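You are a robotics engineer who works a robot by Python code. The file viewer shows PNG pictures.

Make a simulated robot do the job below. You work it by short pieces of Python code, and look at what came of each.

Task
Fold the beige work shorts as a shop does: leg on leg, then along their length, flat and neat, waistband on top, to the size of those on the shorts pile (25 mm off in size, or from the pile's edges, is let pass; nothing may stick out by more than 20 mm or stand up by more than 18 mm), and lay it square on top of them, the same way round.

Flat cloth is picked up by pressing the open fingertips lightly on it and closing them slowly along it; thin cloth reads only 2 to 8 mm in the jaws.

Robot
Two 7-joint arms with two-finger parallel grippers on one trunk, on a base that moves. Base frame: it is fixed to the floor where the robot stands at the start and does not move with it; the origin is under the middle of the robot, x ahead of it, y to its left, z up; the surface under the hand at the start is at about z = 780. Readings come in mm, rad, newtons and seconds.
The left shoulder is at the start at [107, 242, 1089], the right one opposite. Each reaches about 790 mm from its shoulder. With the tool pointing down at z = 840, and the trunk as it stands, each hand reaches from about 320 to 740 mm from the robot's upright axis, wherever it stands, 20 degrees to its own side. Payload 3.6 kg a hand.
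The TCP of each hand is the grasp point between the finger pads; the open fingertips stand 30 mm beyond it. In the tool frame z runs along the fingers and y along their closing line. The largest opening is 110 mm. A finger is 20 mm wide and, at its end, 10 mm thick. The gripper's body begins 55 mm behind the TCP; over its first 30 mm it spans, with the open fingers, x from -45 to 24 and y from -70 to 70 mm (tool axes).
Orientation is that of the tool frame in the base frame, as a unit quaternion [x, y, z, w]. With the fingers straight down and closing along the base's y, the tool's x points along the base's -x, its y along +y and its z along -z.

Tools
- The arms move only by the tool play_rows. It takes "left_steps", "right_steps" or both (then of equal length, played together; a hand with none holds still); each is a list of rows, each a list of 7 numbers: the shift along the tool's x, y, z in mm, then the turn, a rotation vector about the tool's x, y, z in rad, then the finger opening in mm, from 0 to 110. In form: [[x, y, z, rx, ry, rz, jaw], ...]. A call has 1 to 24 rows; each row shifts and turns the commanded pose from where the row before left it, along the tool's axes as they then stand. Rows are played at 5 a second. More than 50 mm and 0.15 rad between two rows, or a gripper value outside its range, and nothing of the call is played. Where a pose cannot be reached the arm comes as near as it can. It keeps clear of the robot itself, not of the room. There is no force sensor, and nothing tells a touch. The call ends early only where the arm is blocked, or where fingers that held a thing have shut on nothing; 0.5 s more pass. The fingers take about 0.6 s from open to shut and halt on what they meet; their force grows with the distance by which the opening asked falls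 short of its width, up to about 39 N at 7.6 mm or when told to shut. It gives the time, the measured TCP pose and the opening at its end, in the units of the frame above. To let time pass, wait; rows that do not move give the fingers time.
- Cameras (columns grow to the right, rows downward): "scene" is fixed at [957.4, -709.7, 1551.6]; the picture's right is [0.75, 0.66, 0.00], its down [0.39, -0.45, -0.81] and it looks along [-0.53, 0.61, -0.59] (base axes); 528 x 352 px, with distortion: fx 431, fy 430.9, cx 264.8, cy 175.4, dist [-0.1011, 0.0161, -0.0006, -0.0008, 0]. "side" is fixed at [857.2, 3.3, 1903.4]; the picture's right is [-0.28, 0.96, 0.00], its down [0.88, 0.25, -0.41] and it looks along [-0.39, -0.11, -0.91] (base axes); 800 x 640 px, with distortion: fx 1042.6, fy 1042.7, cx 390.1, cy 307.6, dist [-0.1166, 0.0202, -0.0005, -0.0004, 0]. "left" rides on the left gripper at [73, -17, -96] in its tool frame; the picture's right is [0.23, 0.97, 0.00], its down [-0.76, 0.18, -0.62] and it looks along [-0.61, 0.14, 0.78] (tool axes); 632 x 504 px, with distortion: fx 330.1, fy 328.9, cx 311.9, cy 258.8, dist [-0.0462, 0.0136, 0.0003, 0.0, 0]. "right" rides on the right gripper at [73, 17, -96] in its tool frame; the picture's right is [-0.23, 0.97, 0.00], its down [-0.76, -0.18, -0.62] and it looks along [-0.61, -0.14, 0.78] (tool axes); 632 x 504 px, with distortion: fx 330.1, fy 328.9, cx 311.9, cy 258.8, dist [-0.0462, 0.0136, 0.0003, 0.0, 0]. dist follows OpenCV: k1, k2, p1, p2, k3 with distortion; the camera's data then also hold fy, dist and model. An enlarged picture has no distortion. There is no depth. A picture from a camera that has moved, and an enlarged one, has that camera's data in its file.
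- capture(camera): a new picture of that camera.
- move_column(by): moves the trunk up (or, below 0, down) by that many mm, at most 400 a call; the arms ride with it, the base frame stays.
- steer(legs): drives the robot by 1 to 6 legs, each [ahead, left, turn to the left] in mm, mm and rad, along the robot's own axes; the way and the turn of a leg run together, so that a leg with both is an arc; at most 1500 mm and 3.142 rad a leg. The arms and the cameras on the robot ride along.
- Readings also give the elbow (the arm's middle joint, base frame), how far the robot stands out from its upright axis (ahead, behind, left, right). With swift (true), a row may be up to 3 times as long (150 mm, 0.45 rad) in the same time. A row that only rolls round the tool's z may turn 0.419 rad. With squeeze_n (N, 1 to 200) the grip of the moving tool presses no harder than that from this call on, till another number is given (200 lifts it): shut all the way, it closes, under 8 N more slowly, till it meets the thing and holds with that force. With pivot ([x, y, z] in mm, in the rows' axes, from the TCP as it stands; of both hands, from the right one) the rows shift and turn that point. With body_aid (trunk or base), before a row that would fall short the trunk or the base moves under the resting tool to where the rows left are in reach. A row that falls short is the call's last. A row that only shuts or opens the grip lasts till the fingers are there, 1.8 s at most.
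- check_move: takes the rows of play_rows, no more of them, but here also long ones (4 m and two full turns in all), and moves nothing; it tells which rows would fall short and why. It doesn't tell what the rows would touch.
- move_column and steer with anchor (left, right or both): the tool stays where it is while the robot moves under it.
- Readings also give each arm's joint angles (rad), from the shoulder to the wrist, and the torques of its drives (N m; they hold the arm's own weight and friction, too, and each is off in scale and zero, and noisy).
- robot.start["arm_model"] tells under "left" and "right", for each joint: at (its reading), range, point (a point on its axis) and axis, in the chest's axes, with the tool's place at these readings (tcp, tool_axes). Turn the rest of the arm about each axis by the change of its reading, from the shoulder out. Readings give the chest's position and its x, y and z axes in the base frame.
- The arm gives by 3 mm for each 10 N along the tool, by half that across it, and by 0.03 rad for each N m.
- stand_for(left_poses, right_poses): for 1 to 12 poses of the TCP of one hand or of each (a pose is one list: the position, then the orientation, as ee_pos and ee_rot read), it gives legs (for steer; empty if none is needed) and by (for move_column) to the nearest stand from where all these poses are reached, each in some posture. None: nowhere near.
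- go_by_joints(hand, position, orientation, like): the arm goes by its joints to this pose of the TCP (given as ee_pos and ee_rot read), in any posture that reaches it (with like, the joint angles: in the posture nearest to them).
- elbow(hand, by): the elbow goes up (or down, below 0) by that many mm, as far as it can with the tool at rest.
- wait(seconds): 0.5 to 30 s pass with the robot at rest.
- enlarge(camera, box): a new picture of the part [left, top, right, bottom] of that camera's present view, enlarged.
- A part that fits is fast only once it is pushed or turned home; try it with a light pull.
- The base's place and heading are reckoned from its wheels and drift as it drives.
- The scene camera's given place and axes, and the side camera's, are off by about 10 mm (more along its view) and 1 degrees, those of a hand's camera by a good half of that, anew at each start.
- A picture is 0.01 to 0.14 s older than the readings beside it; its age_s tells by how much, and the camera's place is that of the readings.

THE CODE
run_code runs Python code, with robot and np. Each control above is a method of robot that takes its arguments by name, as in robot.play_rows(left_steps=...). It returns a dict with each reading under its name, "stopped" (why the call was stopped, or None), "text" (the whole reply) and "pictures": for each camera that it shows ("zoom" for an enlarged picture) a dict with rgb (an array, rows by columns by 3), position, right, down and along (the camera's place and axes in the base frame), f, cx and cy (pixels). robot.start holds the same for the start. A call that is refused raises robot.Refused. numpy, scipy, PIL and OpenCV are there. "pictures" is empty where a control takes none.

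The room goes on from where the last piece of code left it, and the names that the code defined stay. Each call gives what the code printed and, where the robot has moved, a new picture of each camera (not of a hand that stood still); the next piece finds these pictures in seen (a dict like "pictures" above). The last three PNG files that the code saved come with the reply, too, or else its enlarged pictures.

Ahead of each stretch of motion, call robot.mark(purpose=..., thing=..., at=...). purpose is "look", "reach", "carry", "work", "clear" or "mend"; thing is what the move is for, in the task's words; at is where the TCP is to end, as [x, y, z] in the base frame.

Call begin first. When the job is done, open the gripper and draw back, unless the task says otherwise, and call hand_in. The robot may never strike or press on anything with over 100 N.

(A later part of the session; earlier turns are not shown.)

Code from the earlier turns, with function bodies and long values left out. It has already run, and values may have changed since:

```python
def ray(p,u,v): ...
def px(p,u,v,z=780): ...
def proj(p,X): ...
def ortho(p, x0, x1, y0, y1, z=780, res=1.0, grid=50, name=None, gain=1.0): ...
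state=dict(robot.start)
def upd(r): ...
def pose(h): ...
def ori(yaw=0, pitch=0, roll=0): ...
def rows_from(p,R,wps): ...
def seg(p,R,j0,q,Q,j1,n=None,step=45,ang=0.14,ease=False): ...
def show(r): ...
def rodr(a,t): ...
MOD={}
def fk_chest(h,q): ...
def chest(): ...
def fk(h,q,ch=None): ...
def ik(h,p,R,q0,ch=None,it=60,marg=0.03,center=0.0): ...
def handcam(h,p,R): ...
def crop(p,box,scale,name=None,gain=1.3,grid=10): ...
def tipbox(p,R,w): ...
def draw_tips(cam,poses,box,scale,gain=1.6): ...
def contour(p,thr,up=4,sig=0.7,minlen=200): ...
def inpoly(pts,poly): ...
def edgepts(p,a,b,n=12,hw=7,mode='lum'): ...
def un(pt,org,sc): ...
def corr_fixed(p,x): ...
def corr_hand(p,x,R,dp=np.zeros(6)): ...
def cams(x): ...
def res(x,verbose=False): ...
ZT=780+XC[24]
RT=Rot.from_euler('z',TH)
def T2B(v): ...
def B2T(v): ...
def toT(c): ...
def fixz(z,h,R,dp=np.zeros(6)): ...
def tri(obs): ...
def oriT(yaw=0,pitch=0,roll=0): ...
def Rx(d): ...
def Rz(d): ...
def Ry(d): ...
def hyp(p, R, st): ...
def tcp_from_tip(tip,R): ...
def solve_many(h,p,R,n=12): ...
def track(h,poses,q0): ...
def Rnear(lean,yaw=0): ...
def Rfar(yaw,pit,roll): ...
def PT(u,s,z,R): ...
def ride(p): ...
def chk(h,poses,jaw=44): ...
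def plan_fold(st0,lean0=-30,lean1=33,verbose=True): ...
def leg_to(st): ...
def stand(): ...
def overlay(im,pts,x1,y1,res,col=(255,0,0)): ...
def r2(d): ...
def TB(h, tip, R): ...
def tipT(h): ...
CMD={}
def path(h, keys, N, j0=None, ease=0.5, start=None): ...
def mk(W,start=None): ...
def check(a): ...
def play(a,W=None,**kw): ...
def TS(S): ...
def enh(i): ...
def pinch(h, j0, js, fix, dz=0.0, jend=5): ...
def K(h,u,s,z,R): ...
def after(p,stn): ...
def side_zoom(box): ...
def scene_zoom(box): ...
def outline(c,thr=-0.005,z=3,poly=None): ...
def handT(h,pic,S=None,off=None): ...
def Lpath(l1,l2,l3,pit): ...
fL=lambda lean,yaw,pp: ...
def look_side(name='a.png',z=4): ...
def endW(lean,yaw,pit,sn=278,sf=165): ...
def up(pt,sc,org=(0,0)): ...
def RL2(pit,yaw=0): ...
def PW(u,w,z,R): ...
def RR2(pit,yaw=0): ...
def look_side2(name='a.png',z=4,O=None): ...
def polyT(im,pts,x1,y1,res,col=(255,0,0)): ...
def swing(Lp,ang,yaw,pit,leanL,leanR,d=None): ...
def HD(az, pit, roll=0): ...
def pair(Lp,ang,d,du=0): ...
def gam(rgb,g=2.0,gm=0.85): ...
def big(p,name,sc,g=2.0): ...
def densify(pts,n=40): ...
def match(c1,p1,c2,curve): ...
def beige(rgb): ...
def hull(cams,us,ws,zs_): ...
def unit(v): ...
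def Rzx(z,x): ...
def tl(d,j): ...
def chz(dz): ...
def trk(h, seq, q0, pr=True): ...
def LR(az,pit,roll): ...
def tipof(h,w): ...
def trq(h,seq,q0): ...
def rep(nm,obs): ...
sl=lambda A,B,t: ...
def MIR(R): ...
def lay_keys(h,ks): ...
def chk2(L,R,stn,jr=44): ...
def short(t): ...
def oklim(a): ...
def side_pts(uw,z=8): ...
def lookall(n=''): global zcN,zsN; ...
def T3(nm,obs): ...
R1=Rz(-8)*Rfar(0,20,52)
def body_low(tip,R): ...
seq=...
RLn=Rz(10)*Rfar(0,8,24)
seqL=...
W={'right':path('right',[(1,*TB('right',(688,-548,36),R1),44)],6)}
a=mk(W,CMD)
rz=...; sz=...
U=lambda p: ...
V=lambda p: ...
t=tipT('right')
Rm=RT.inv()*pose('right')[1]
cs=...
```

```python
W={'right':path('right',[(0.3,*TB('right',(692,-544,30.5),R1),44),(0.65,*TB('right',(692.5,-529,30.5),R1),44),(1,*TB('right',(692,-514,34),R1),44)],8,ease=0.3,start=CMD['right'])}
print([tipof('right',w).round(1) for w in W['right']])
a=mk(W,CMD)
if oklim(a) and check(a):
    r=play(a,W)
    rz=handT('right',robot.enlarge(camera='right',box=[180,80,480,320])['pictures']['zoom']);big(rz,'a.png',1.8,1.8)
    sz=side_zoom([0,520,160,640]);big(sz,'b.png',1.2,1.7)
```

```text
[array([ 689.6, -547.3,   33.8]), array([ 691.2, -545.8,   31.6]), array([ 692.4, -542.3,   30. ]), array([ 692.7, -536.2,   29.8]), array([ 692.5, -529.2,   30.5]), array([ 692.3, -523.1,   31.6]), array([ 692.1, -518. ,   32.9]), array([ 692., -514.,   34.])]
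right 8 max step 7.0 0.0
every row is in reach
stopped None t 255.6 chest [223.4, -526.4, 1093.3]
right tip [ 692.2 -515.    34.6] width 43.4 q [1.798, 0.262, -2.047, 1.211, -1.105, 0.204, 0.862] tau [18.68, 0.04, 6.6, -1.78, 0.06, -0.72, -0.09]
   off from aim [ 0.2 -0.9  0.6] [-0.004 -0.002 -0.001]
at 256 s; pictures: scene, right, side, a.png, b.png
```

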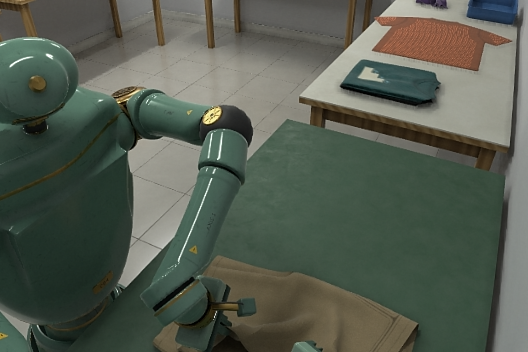

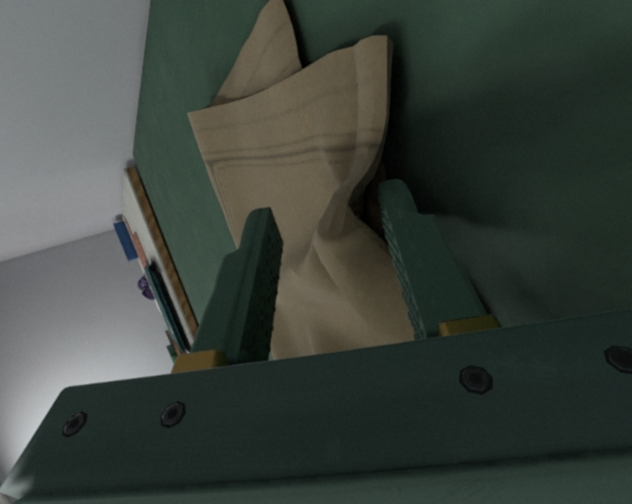

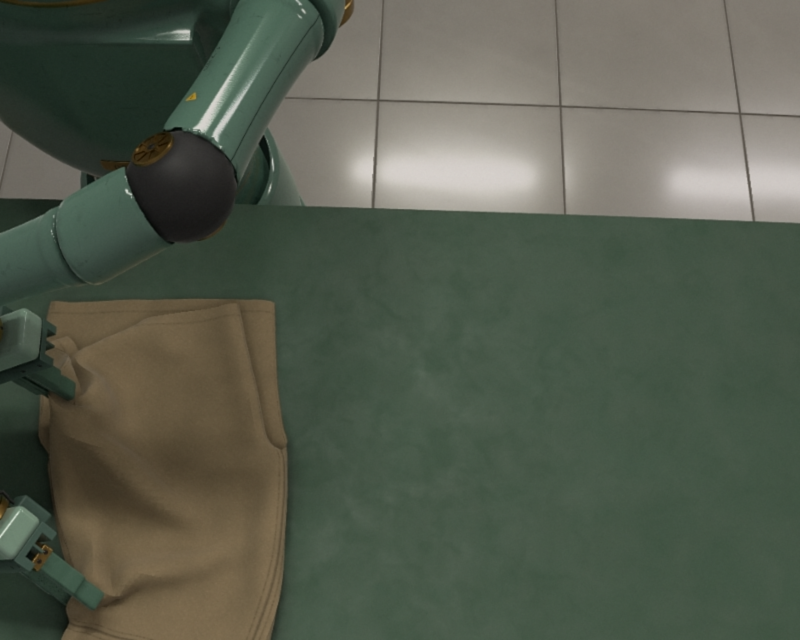

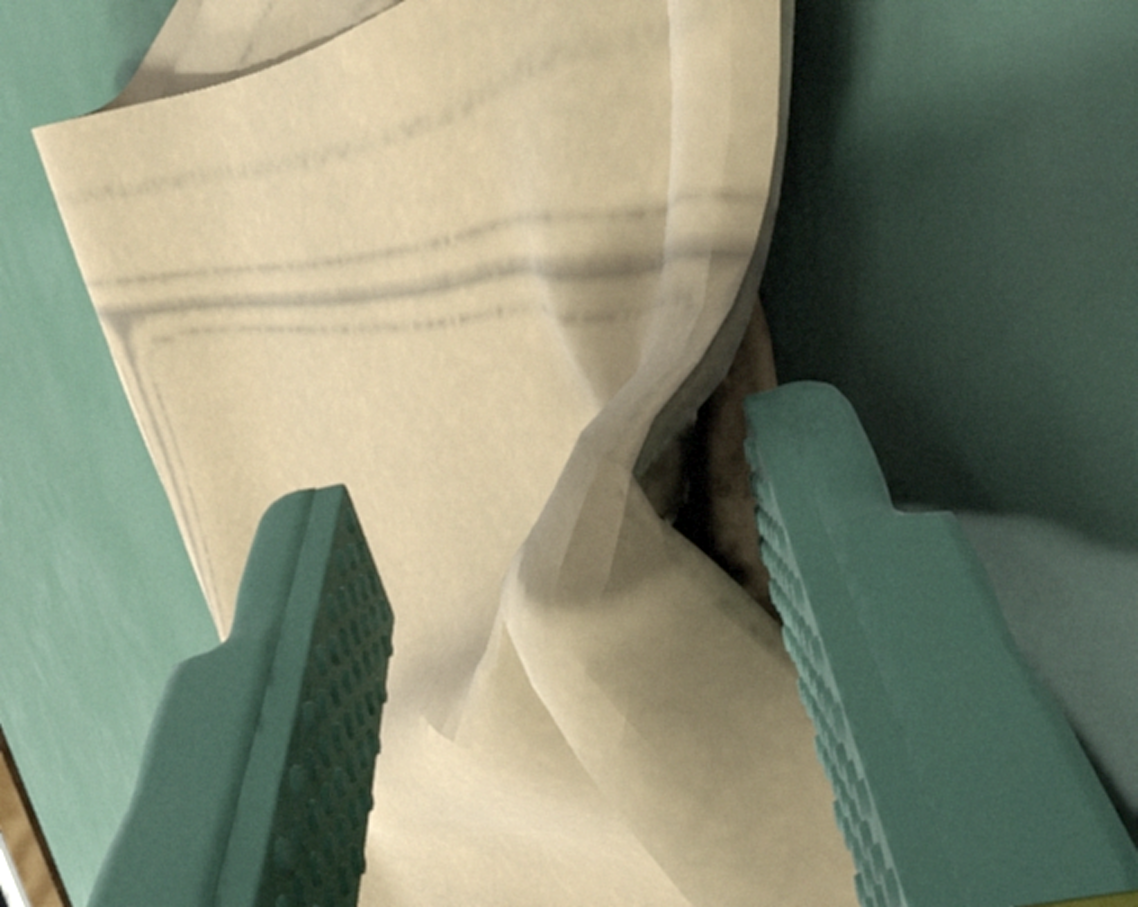

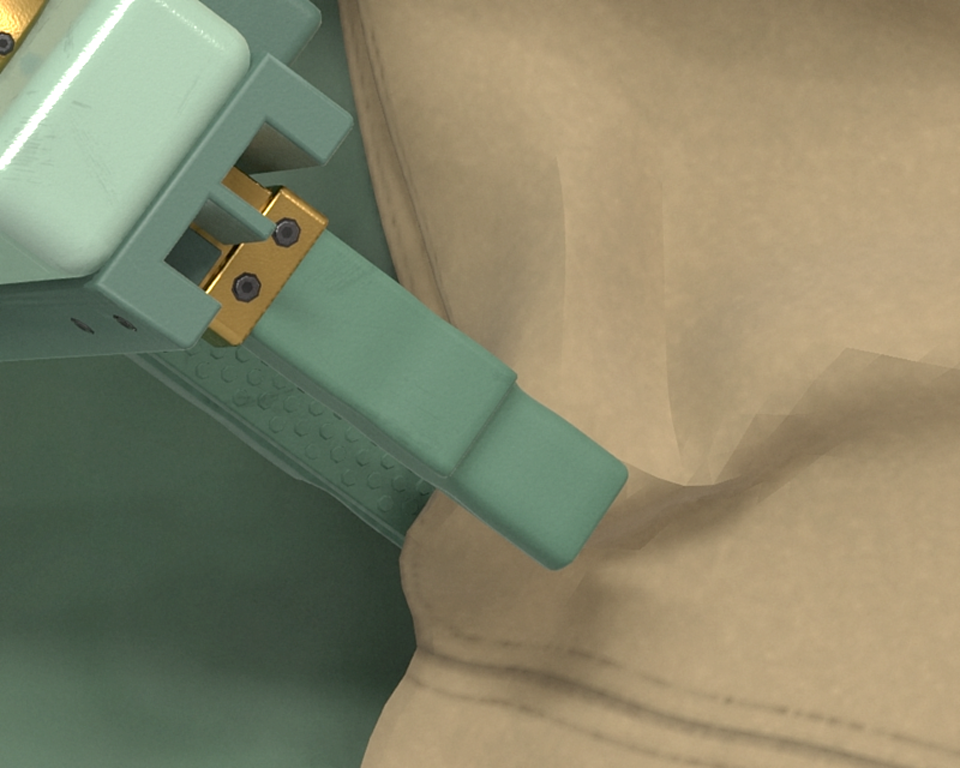

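```python
W={'right':pinch('right',44,[38,32,26,20,14,8,0,0],0.45)}
a=mk(W,CMD)
if oklim(a):
    r=play(a,W)
    rz=handT('right',robot.enlarge(camera='right',box=[180,80,480,320])['pictures']['zoom']);big(rz,'a.png',1.8,1.8)
    sz=side_zoom([0,520,160,640]);big(sz,'b.png',1.2,1.7)
```

```text
right 8 max step 1.4 0.0
stopped None t 257.5 chest [223.4, -526.3, 1093.3]
right tip [ 691.6 -520.2   27.7] width 3.4 q [1.777, 0.276, -2.033, 1.21, -1.107, 0.209, 0.836] tau [19.66, -0.5, 6.26, -1.39, 0.11, -0.76, -0.05]
   off from aim [ 0.4 -0.8  0.7] [-0.005  0.002 -0.002]
at 258 s; pictures: scene, right, side, a.png, b.png
```

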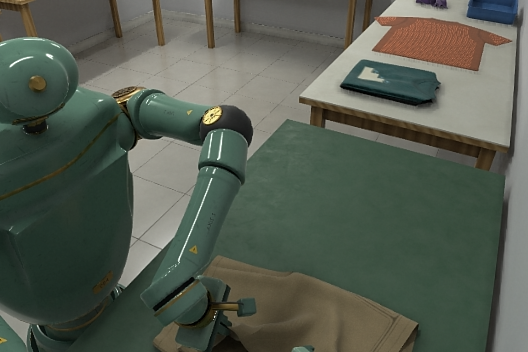

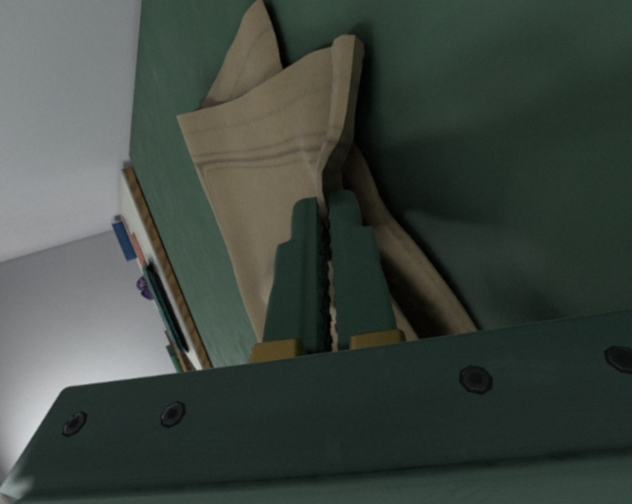

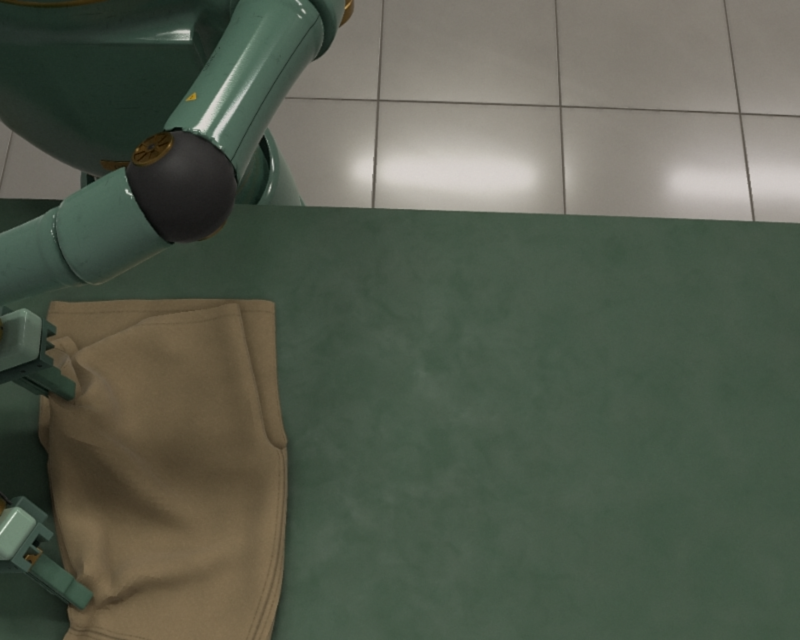

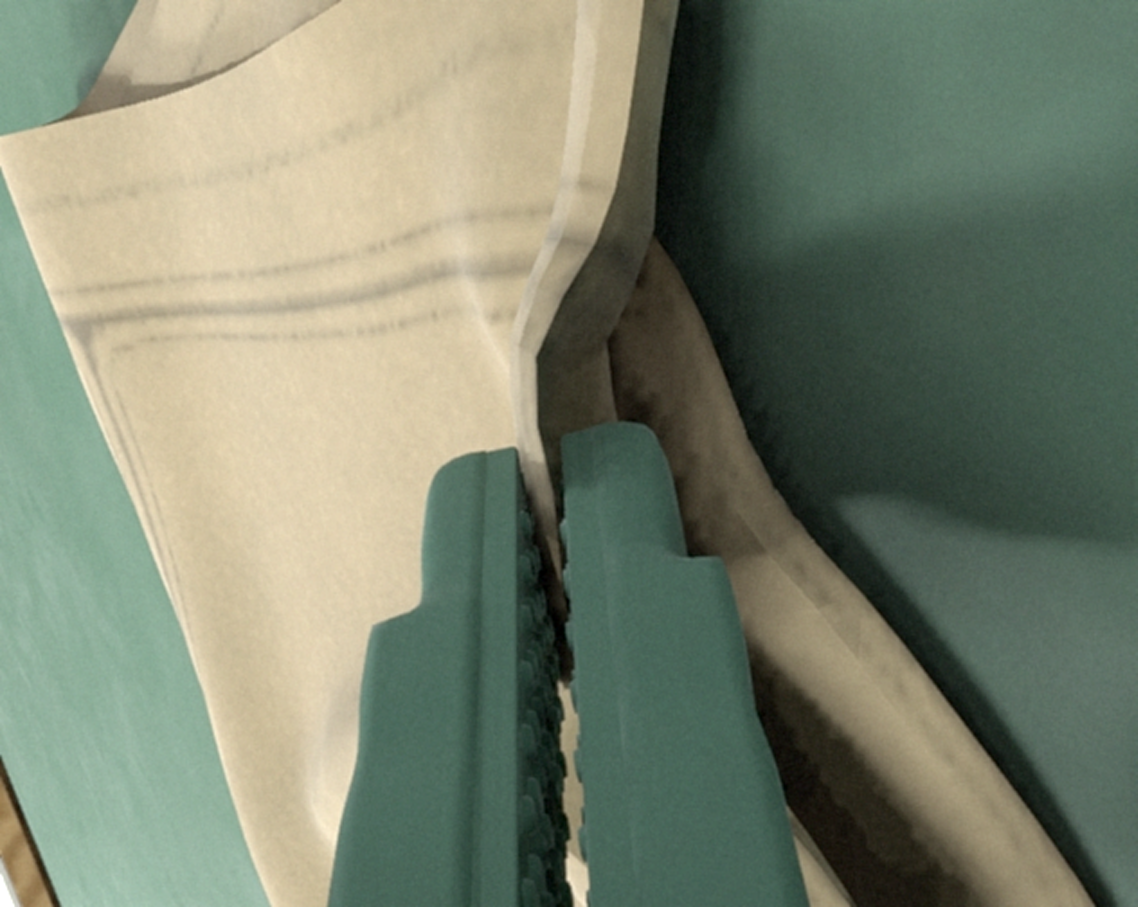

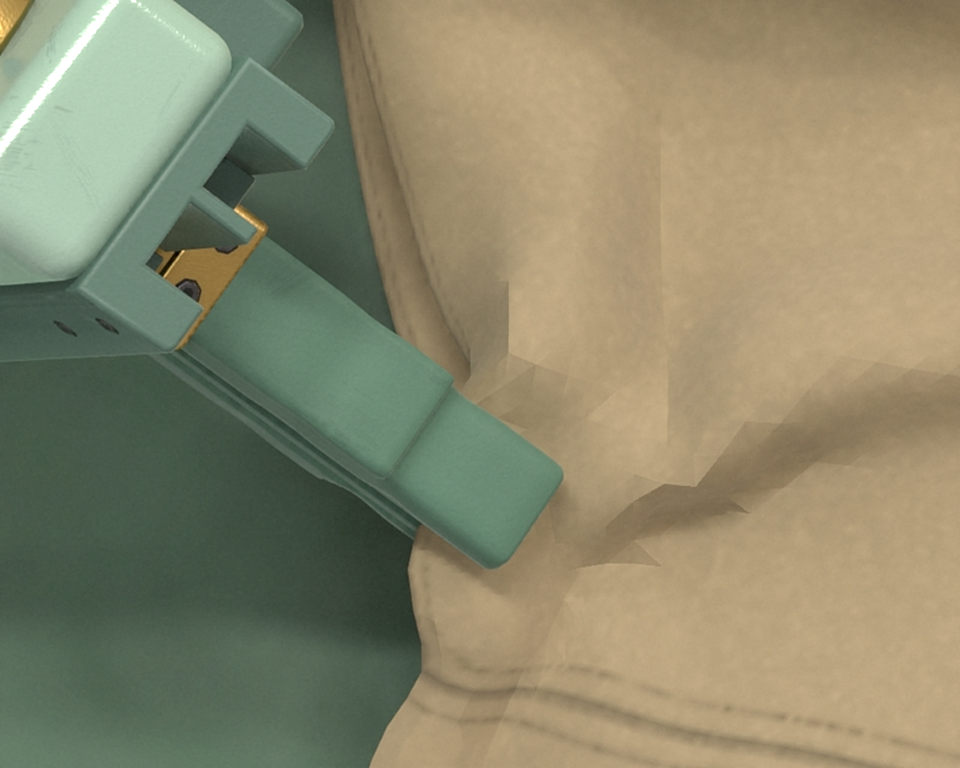

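```python
RLn=Rz(10)*Rfar(0,8,24)
KR=[(0.33,(706,-490,78),Rz(-2)*Rfar(0,21,48)),(0.66,(717,-450,125),Rz(4)*Rfar(0,24,42)),(1,(723,-404,158),Rz(8)*Rfar(0,27,36))]
KL=[(0.33,(492,-544,130),Rz(10)*Rfar(0,10,23)),(0.66,(499,-510,182),Rz(10)*Rfar(0,13,21)),(1,(503,-465,222),Rz(10)*Rfar(0,16,18))]
for kr,kl in zip(KR,KL): print('chord',np.linalg.norm(np.array(kr[1])-kl[1]).round())
print('now',np.linalg.norm(tipT('left')-tipT('right')).round())
robot.mark(purpose='mend',thing='beige work shorts: lift the top half to re-lay it',at=list(map(float,TB('right',*KR[-1][1:])[0])))
W={'right':path('right',[(t,*TB('right',p,R),0) for t,p,R in KR],13,j0=0,start=CMD['right']),'left':path('left',[(t,*TB('left',p,R),0) for t,p,R in KL],13,j0=0,start=CMD['left'])}
a=mk(W,CMD)
if oklim(a) and check(a):
    r=play(a,W)
    lookall()
    big(r['pictures']['right'],'b.png',1.7,1.7)
```

```text
chord 227.0
chord 233.0
chord 237.0
now 219.0
right 13 max step 19.7 0.04
left 13 max step 19.2 0.02
every row is in reach
stopped None t 260.7 chest [223.6, -526.3, 1093.3]
right tip [ 723.1 -405.2  158.3] width 3.4 q [1.929, -0.253, -1.925, 0.464, -1.124, 0.911, 0.339] tau [20.1, 1.15, 3.0, -2.54, 0.16, -0.76, -0.09]
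   off from aim [ 0.  -1.1  0.4] [-0.002  0.002 -0.007]
left tip [ 503.5 -465.9  221.8] width 2.5 q [2.409, 0.229, -1.881, 1.738, 2.505, -2.019, -0.967] tau [18.44, 1.9, 3.71, -1.79, -0.2, -0.36, -0.07]
   off from aim [ 0.6 -1.  -0.2] [0.001 0.004 0.001]
Traceback (most recent call last):
  File "code163", line 12, in <module>
    big(r['pictures']['right'],'b.png',1.7,1.7)
        ~~~~~~~~~~~~~^^^^^^^^^
KeyError: 'right'
at 261 s; pictures: scene, right, left, side, a.png, c.png
```

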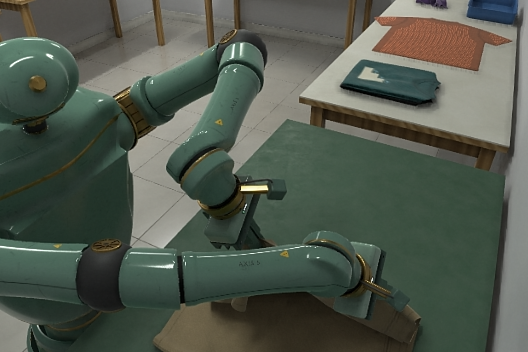

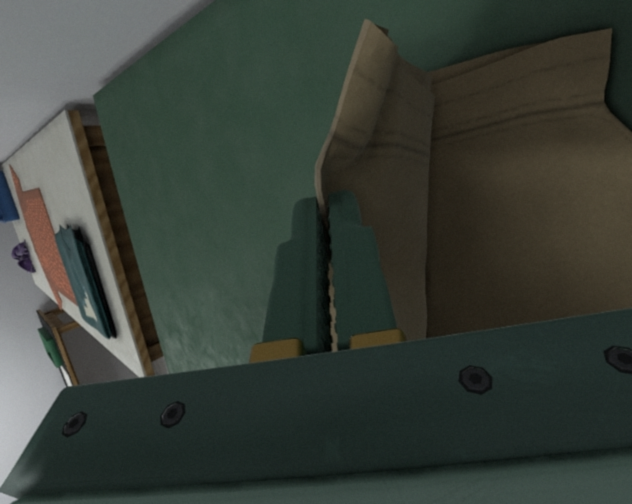

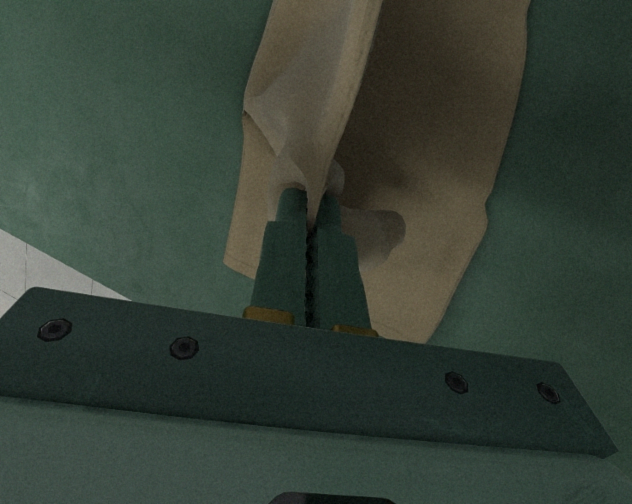

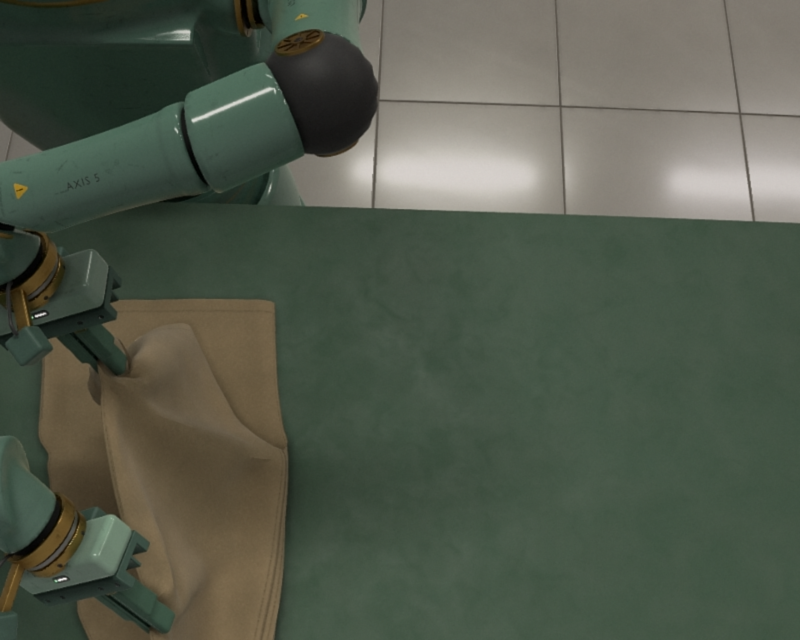

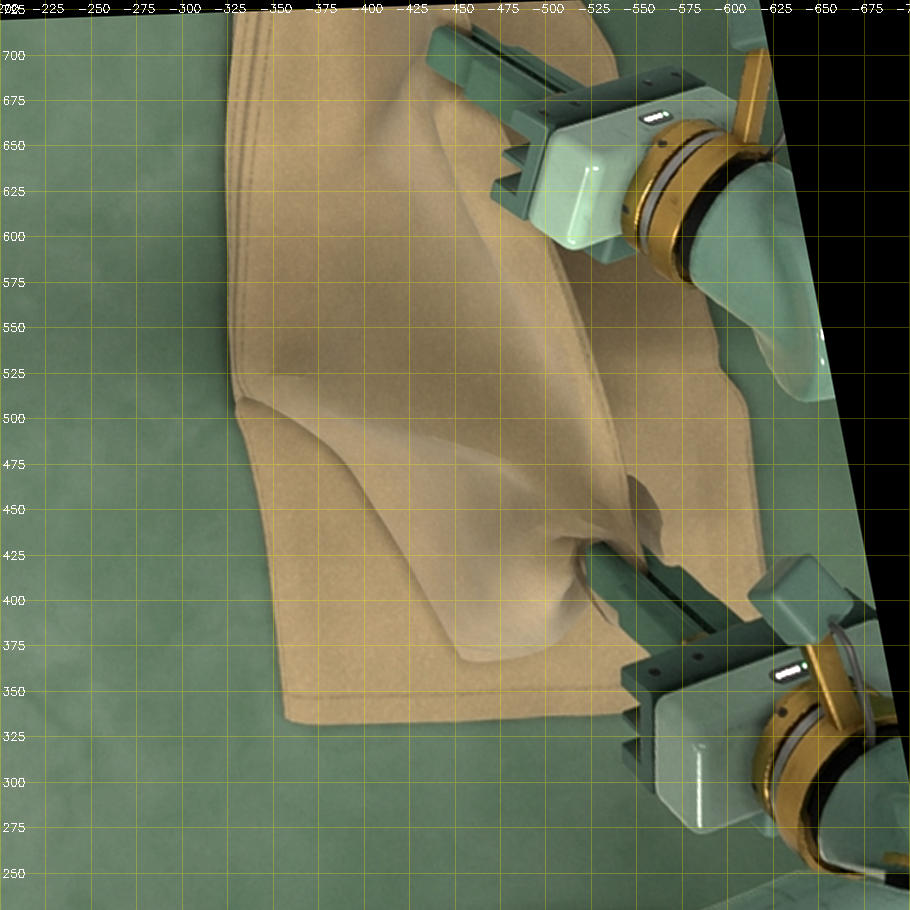

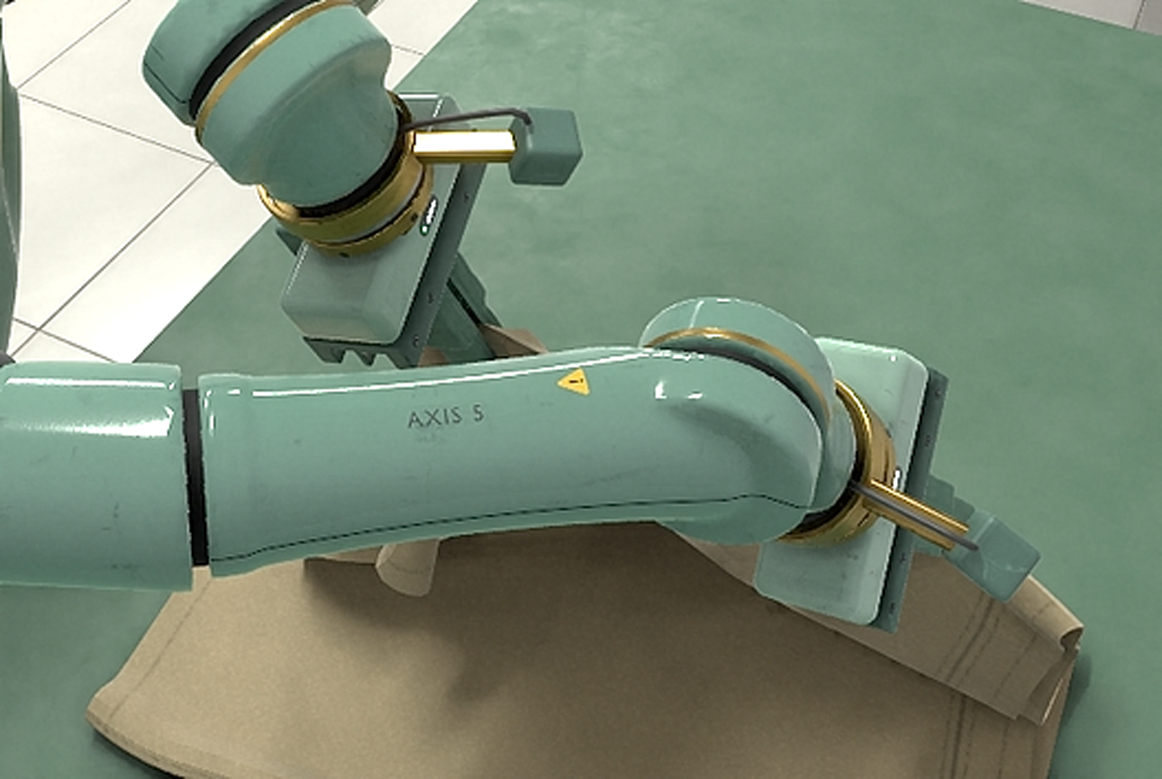

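```python
r44=handT('right',robot.enlarge(camera='right',box=[250,0,632,340])['pictures']['zoom']);big(r44,'a.png',1.8,2.2)
l44=handT('left',robot.enlarge(camera='left',box=[170,0,560,340])['pictures']['zoom']);big(l44,'b.png',1.8,2.2)
c44=scene_zoom([200,270,440,352]);big(c44,'c.png',2.2,1.8)
s44=side_zoom([30,290,310,640])
```

```text
at 262 s; pictures: a.png, b.png, c.png
```

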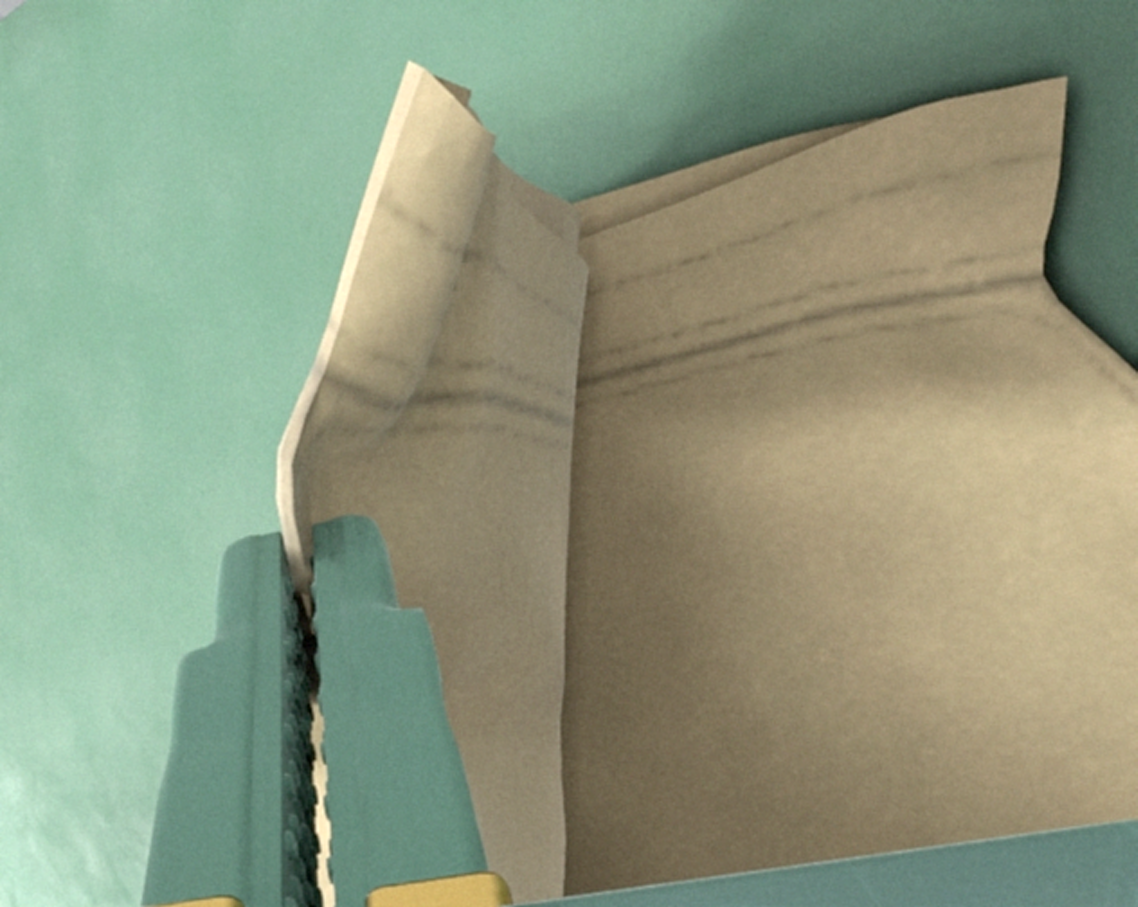

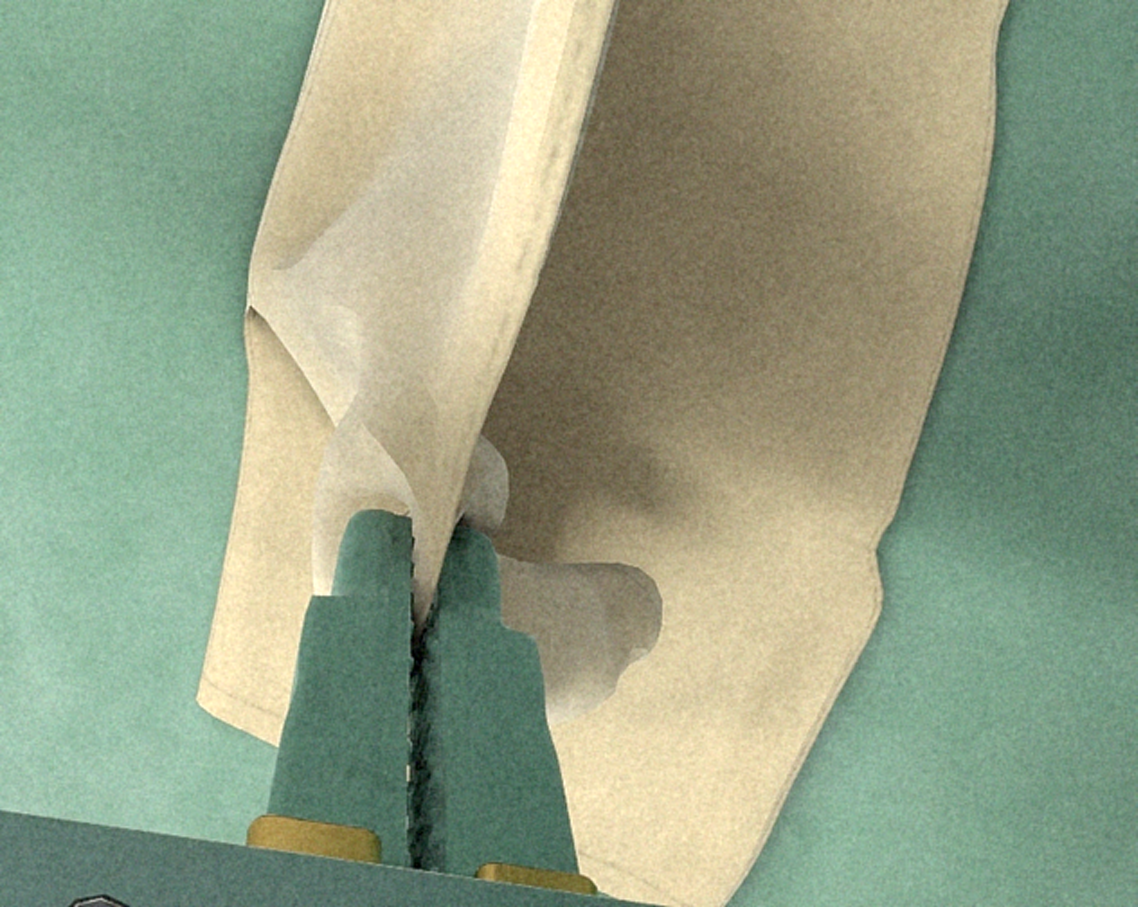

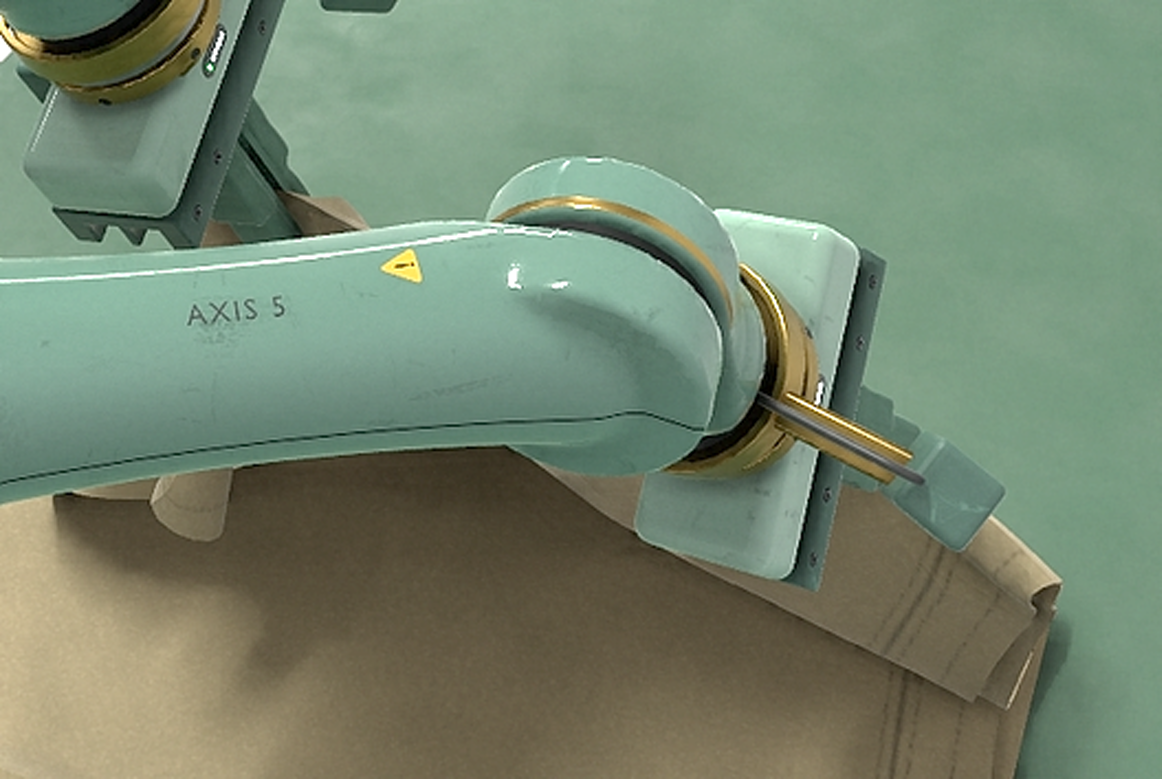

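```python
U=lambda p:up(p,1.8);C=lambda p:up(p,2.2)
for z in (5,15):
    print(z,[px(r44,*U(p),z=ZT+z)[:2].round() for p in [(575,205),(588,265),(575,410),(566,600),(565,890)]])
print('B',[px(r44,*U(p),z=ZT+4)[:2].round() for p in [(1067,77),(1045,275),(1058,300),(1137,372),(900,114),(700,165),(580,203),(585,237),(580,383)]])
T3('A corner',[(r44,U((410,62))),(c44,C((1060,584)))])
T3('belly top',[(r44,U((578,205))),(c44,C((1008,709)))])
T3('belly top2',[(r44,U((588,265))),(c44,C((975,700)))])
T3('belly seam',[(r44,U((574,420))),(c44,C((885,655)))])
print('scene',[px(c44,*C(p),z=ZT+8)[:2].round() for p in [(1008,709),(885,655),(750,590),(640,535),(520,452),(1055,612)]])
big(s44,'a.png',1.5,1.7)
```

```text
5 [array([ 801., -386.]), array([ 784., -390.]), array([ 746., -385.]), array([ 688., -382.]), array([ 583., -380.])]
15 [array([ 798., -390.]), array([ 783., -394.]), array([ 746., -390.]), array([ 690., -386.]), array([ 590., -385.])]
B [array([ 799., -487.]), array([ 762., -488.]), array([ 756., -490.]), array([ 740., -504.]), array([ 801., -460.]), array([ 802., -418.]), array([ 801., -387.]), array([ 792., -388.]), array([ 753., -387.])]
A corner [ 793. -424.  142.] [15.8, 5.1]
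belly top [ 795. -393.   14.] [7.7, 4.2]
belly top2 [ 782. -392.    8.] [4.9, 2.7]
belly seam [ 742. -381.   -5.] [1.1, 0.6]
scene [array([ 792., -391.]), array([ 742., -390.]), array([ 683., -386.]), array([ 632., -382.]), array([ 568., -365.]), array([ 800., -337.])]
at 262 s; pictures: a.png
```

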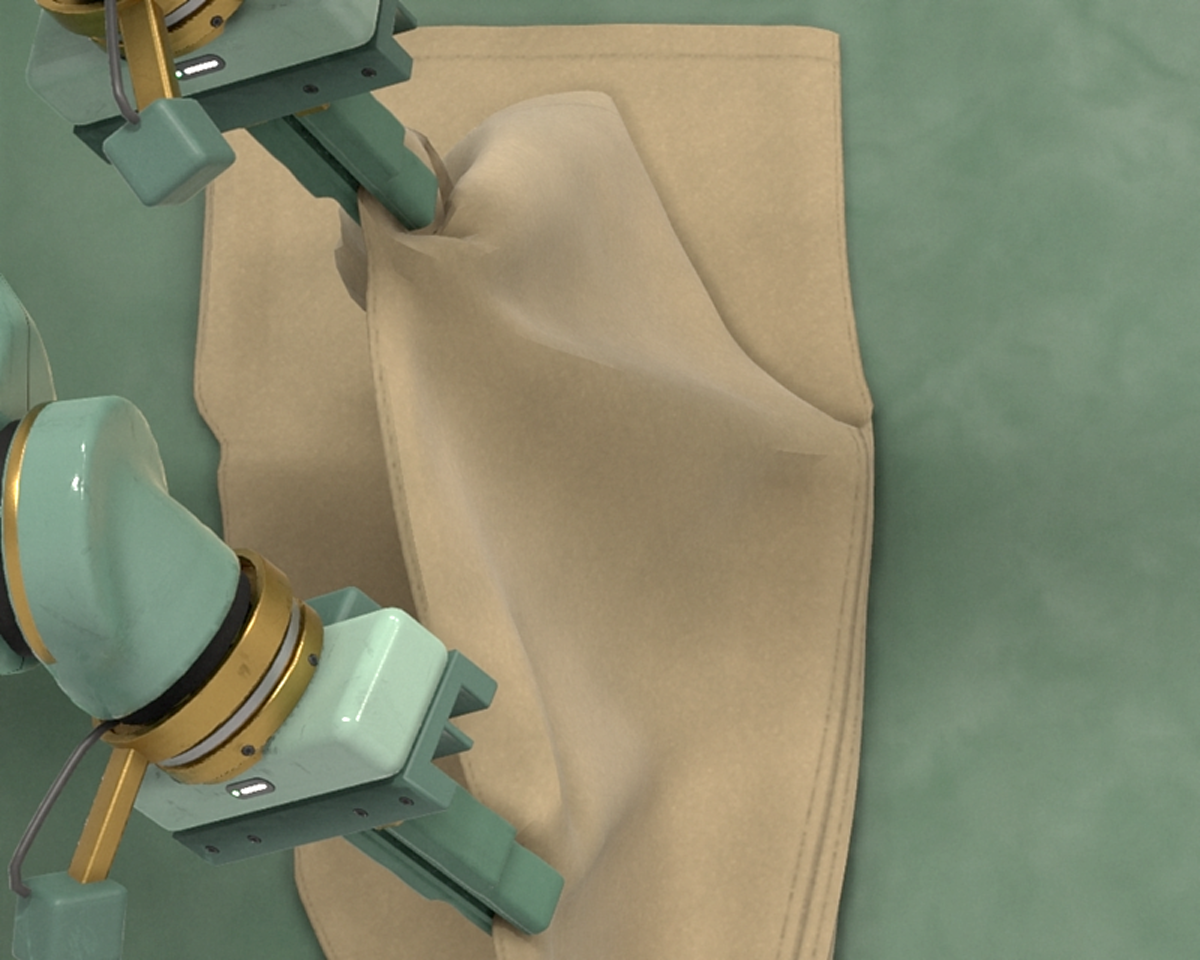

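```python
KR=[(1,(720,-372,200),Rz(4)*Rfar(0,33,48))]
KL=[(1,(502,-440,236),Rz(10)*Rfar(0,17,17))]
for kr,kl in zip(KR,KL): print('chord',np.linalg.norm(np.array(kr[1])-kl[1]).round())
W={'right':path('right',[(t,*TB('right',p,R),0) for t,p,R in KR],6,j0=0,start=CMD['right']),'left':path('left',[(t,*TB('left',p,R),0) for t,p,R in KL],6,j0=0,start=CMD['left'])}
a=mk(W,CMD)
def look3():
    global rN,lN,cN,sN
    rN=handT('right',robot.enlarge(camera='right',box=[250,0,632,340])['pictures']['zoom']);big(rN,'a.png',1.8,2.2)
    cN=scene_zoom([200,270,440,352]);big(cN,'c.png',2.2,1.8)
    sN=side_zoom([30,290,310,640]);big(sN,'b.png',1.5,1.7)
if oklim(a) and check(a):
    r=play(a,W);look3()
```

```text
chord 231.0
right 6 max step 10.0 0.055
left 6 max step 6.1 0.005
every row is in reach
stopped None t 263.9 chest [223.4, -525.9, 1093.3]
right tip [ 720.3 -372.2  200. ] width 3.4 q [2.009, -0.171, -1.955, 0.756, -1.159, 0.539, 0.84] tau [19.77, 0.72, 4.27, -3.95, 0.01, -0.93, -0.09]
   off from aim [ 0.5 -0.3  0.1] [-0.002  0.001  0.006]
left tip [ 501.9 -440.5  236.3] width 2.5 q [2.442, 0.319, -1.873, 1.808, 2.496, -2.03, -0.983] tau [18.83, 1.69, 3.99, -1.53, -0.24, -0.41, -0.07]
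   off from aim [-0.1 -0.7  0.3] [ 0.005  0.002 -0.003]
at 265 s; pictures: scene, right, left, side, a.png, c.png, b.png
```

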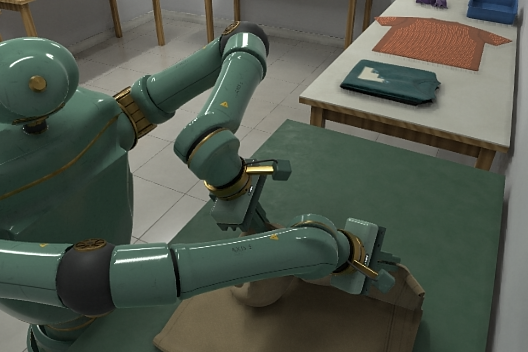

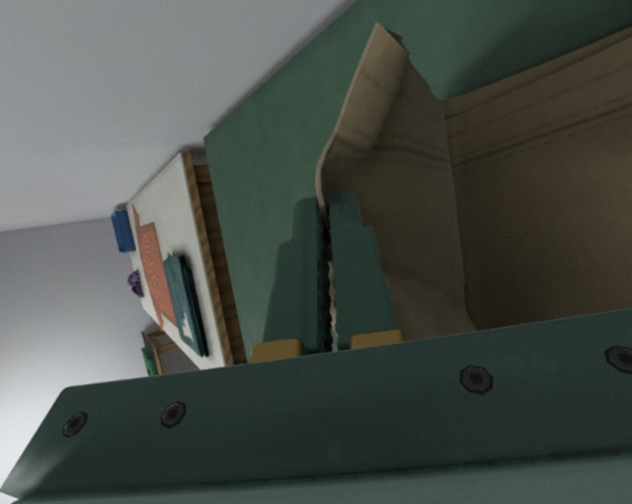

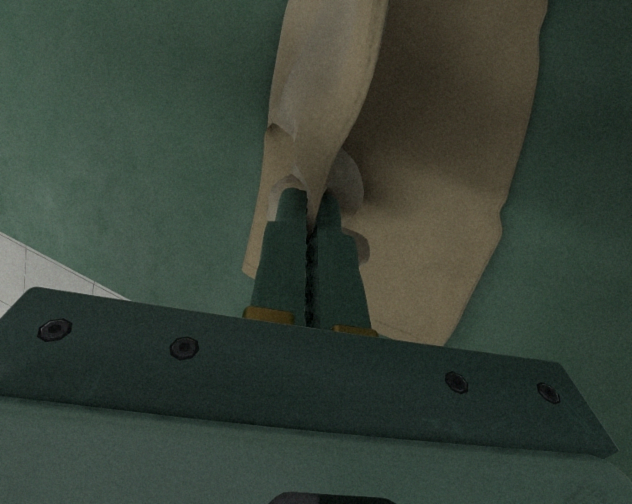

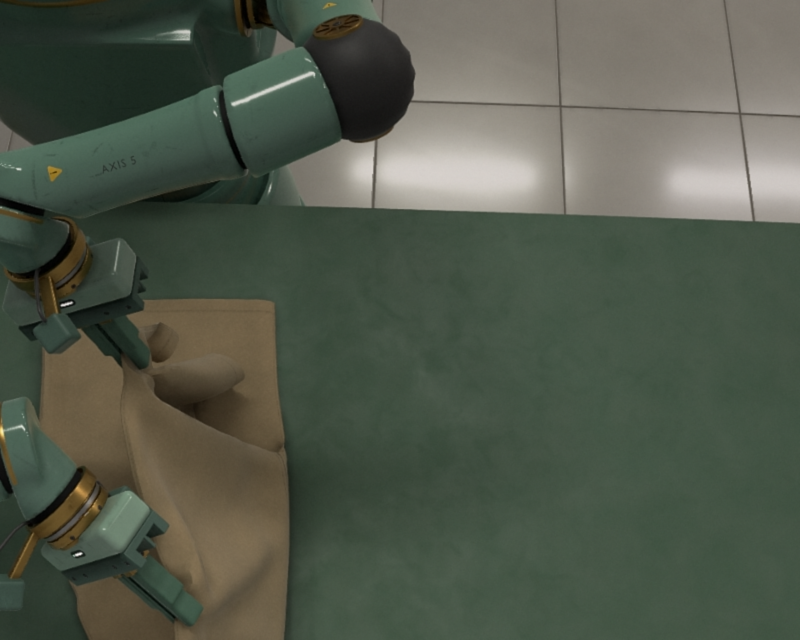

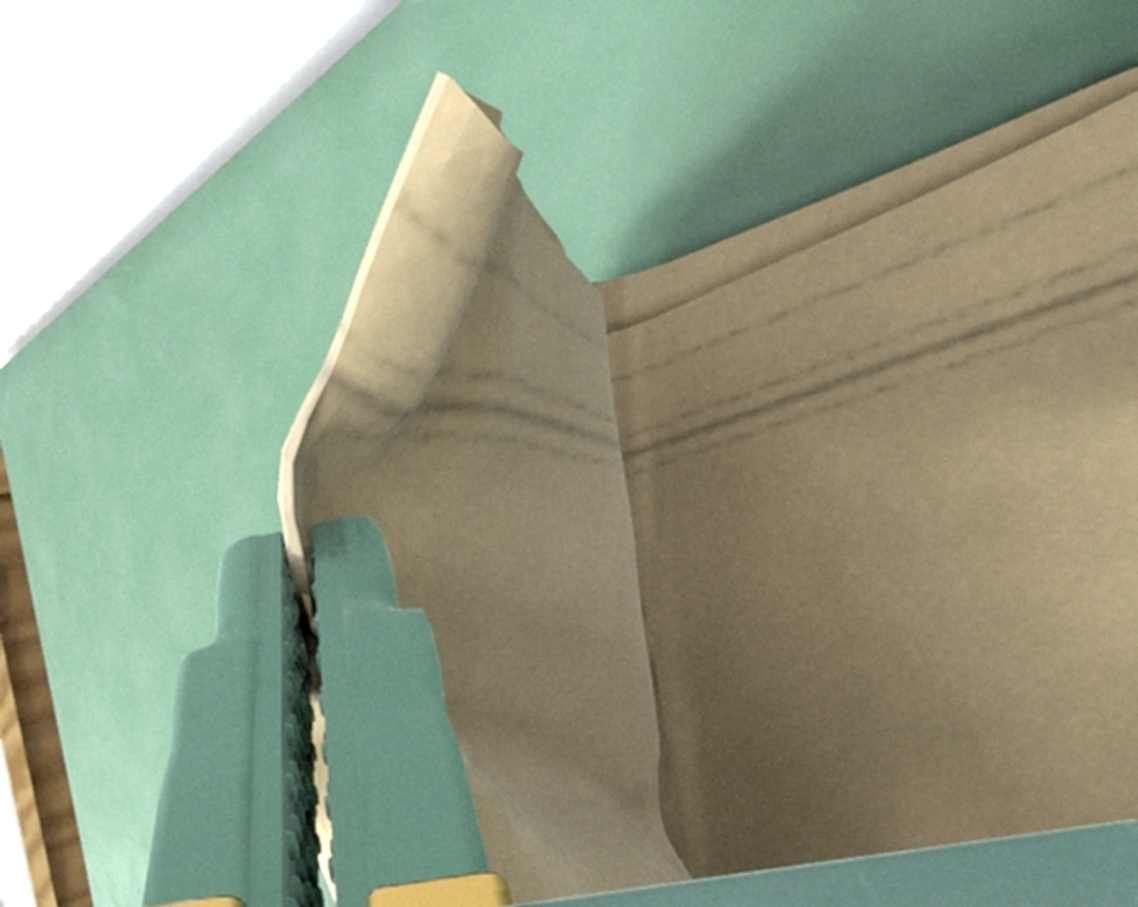

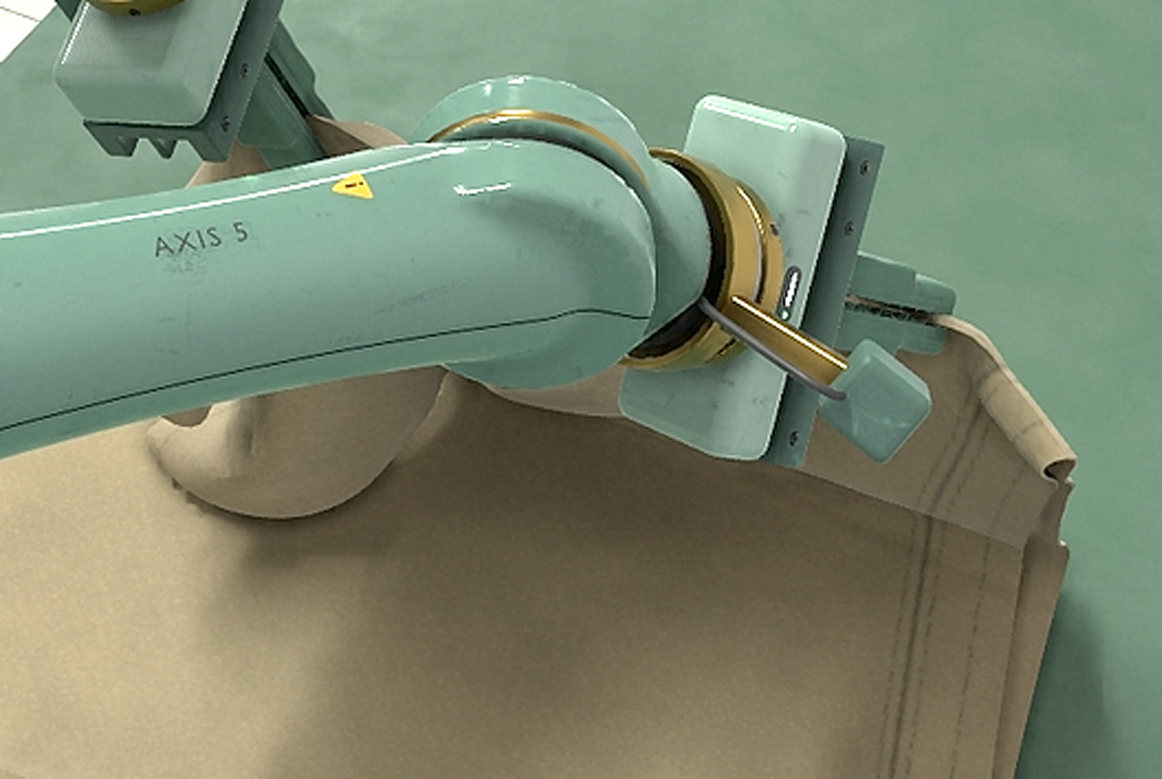

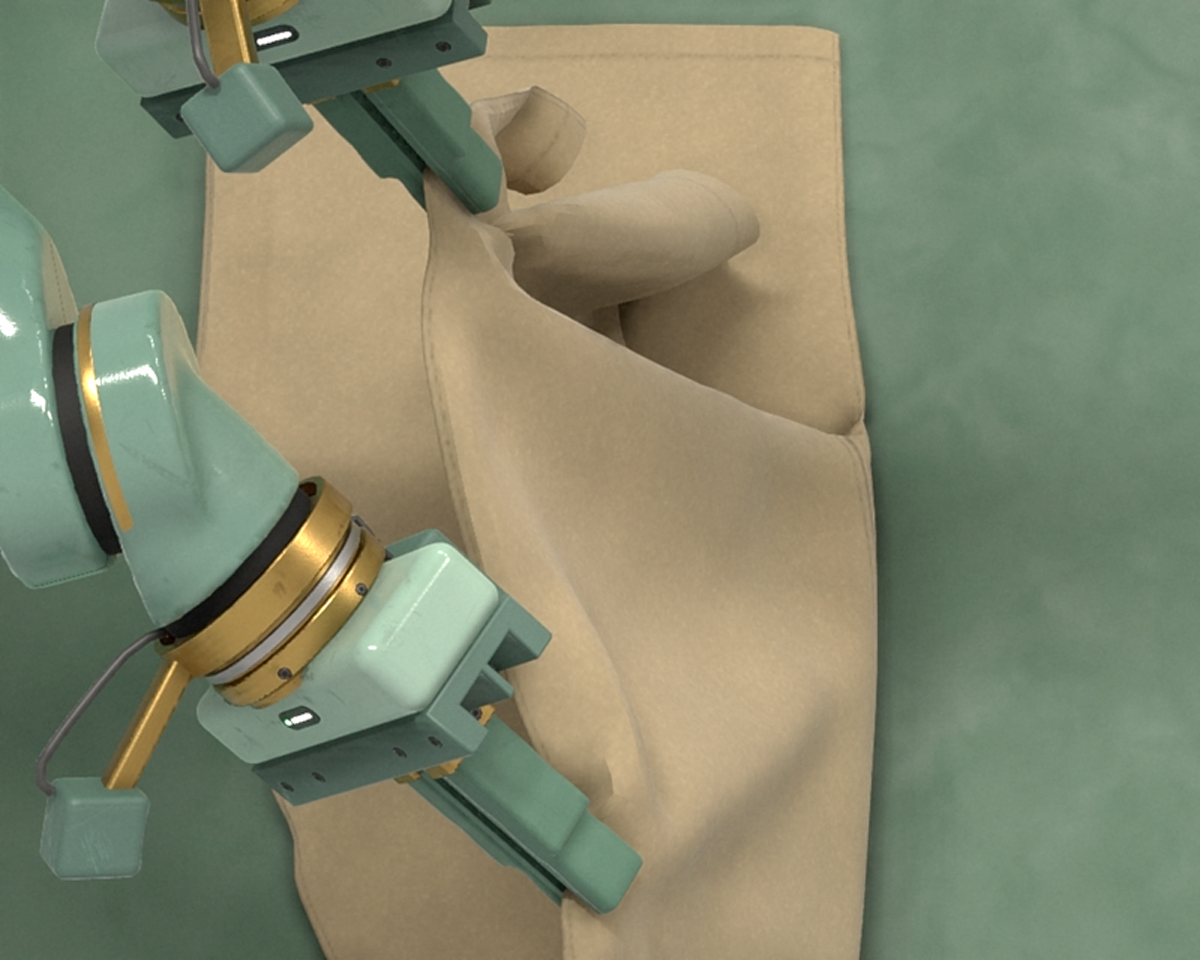

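```python
l45=handT('left',robot.enlarge(camera='left',box=[220,90,420,300])['pictures']['zoom']);big(l45,'a.png',1.8,2.4)
c45=scene_zoom([210,250,330,330]);big(c45,'c.png',2.2,2.2)
s45=side_zoom([110,300,300,470]);big(s45,'b.png',1.5,2.0)
r45=rN;cN45=cN;sN45=sN
```

```text
at 266 s; pictures: a.png, c.png, b.png
```

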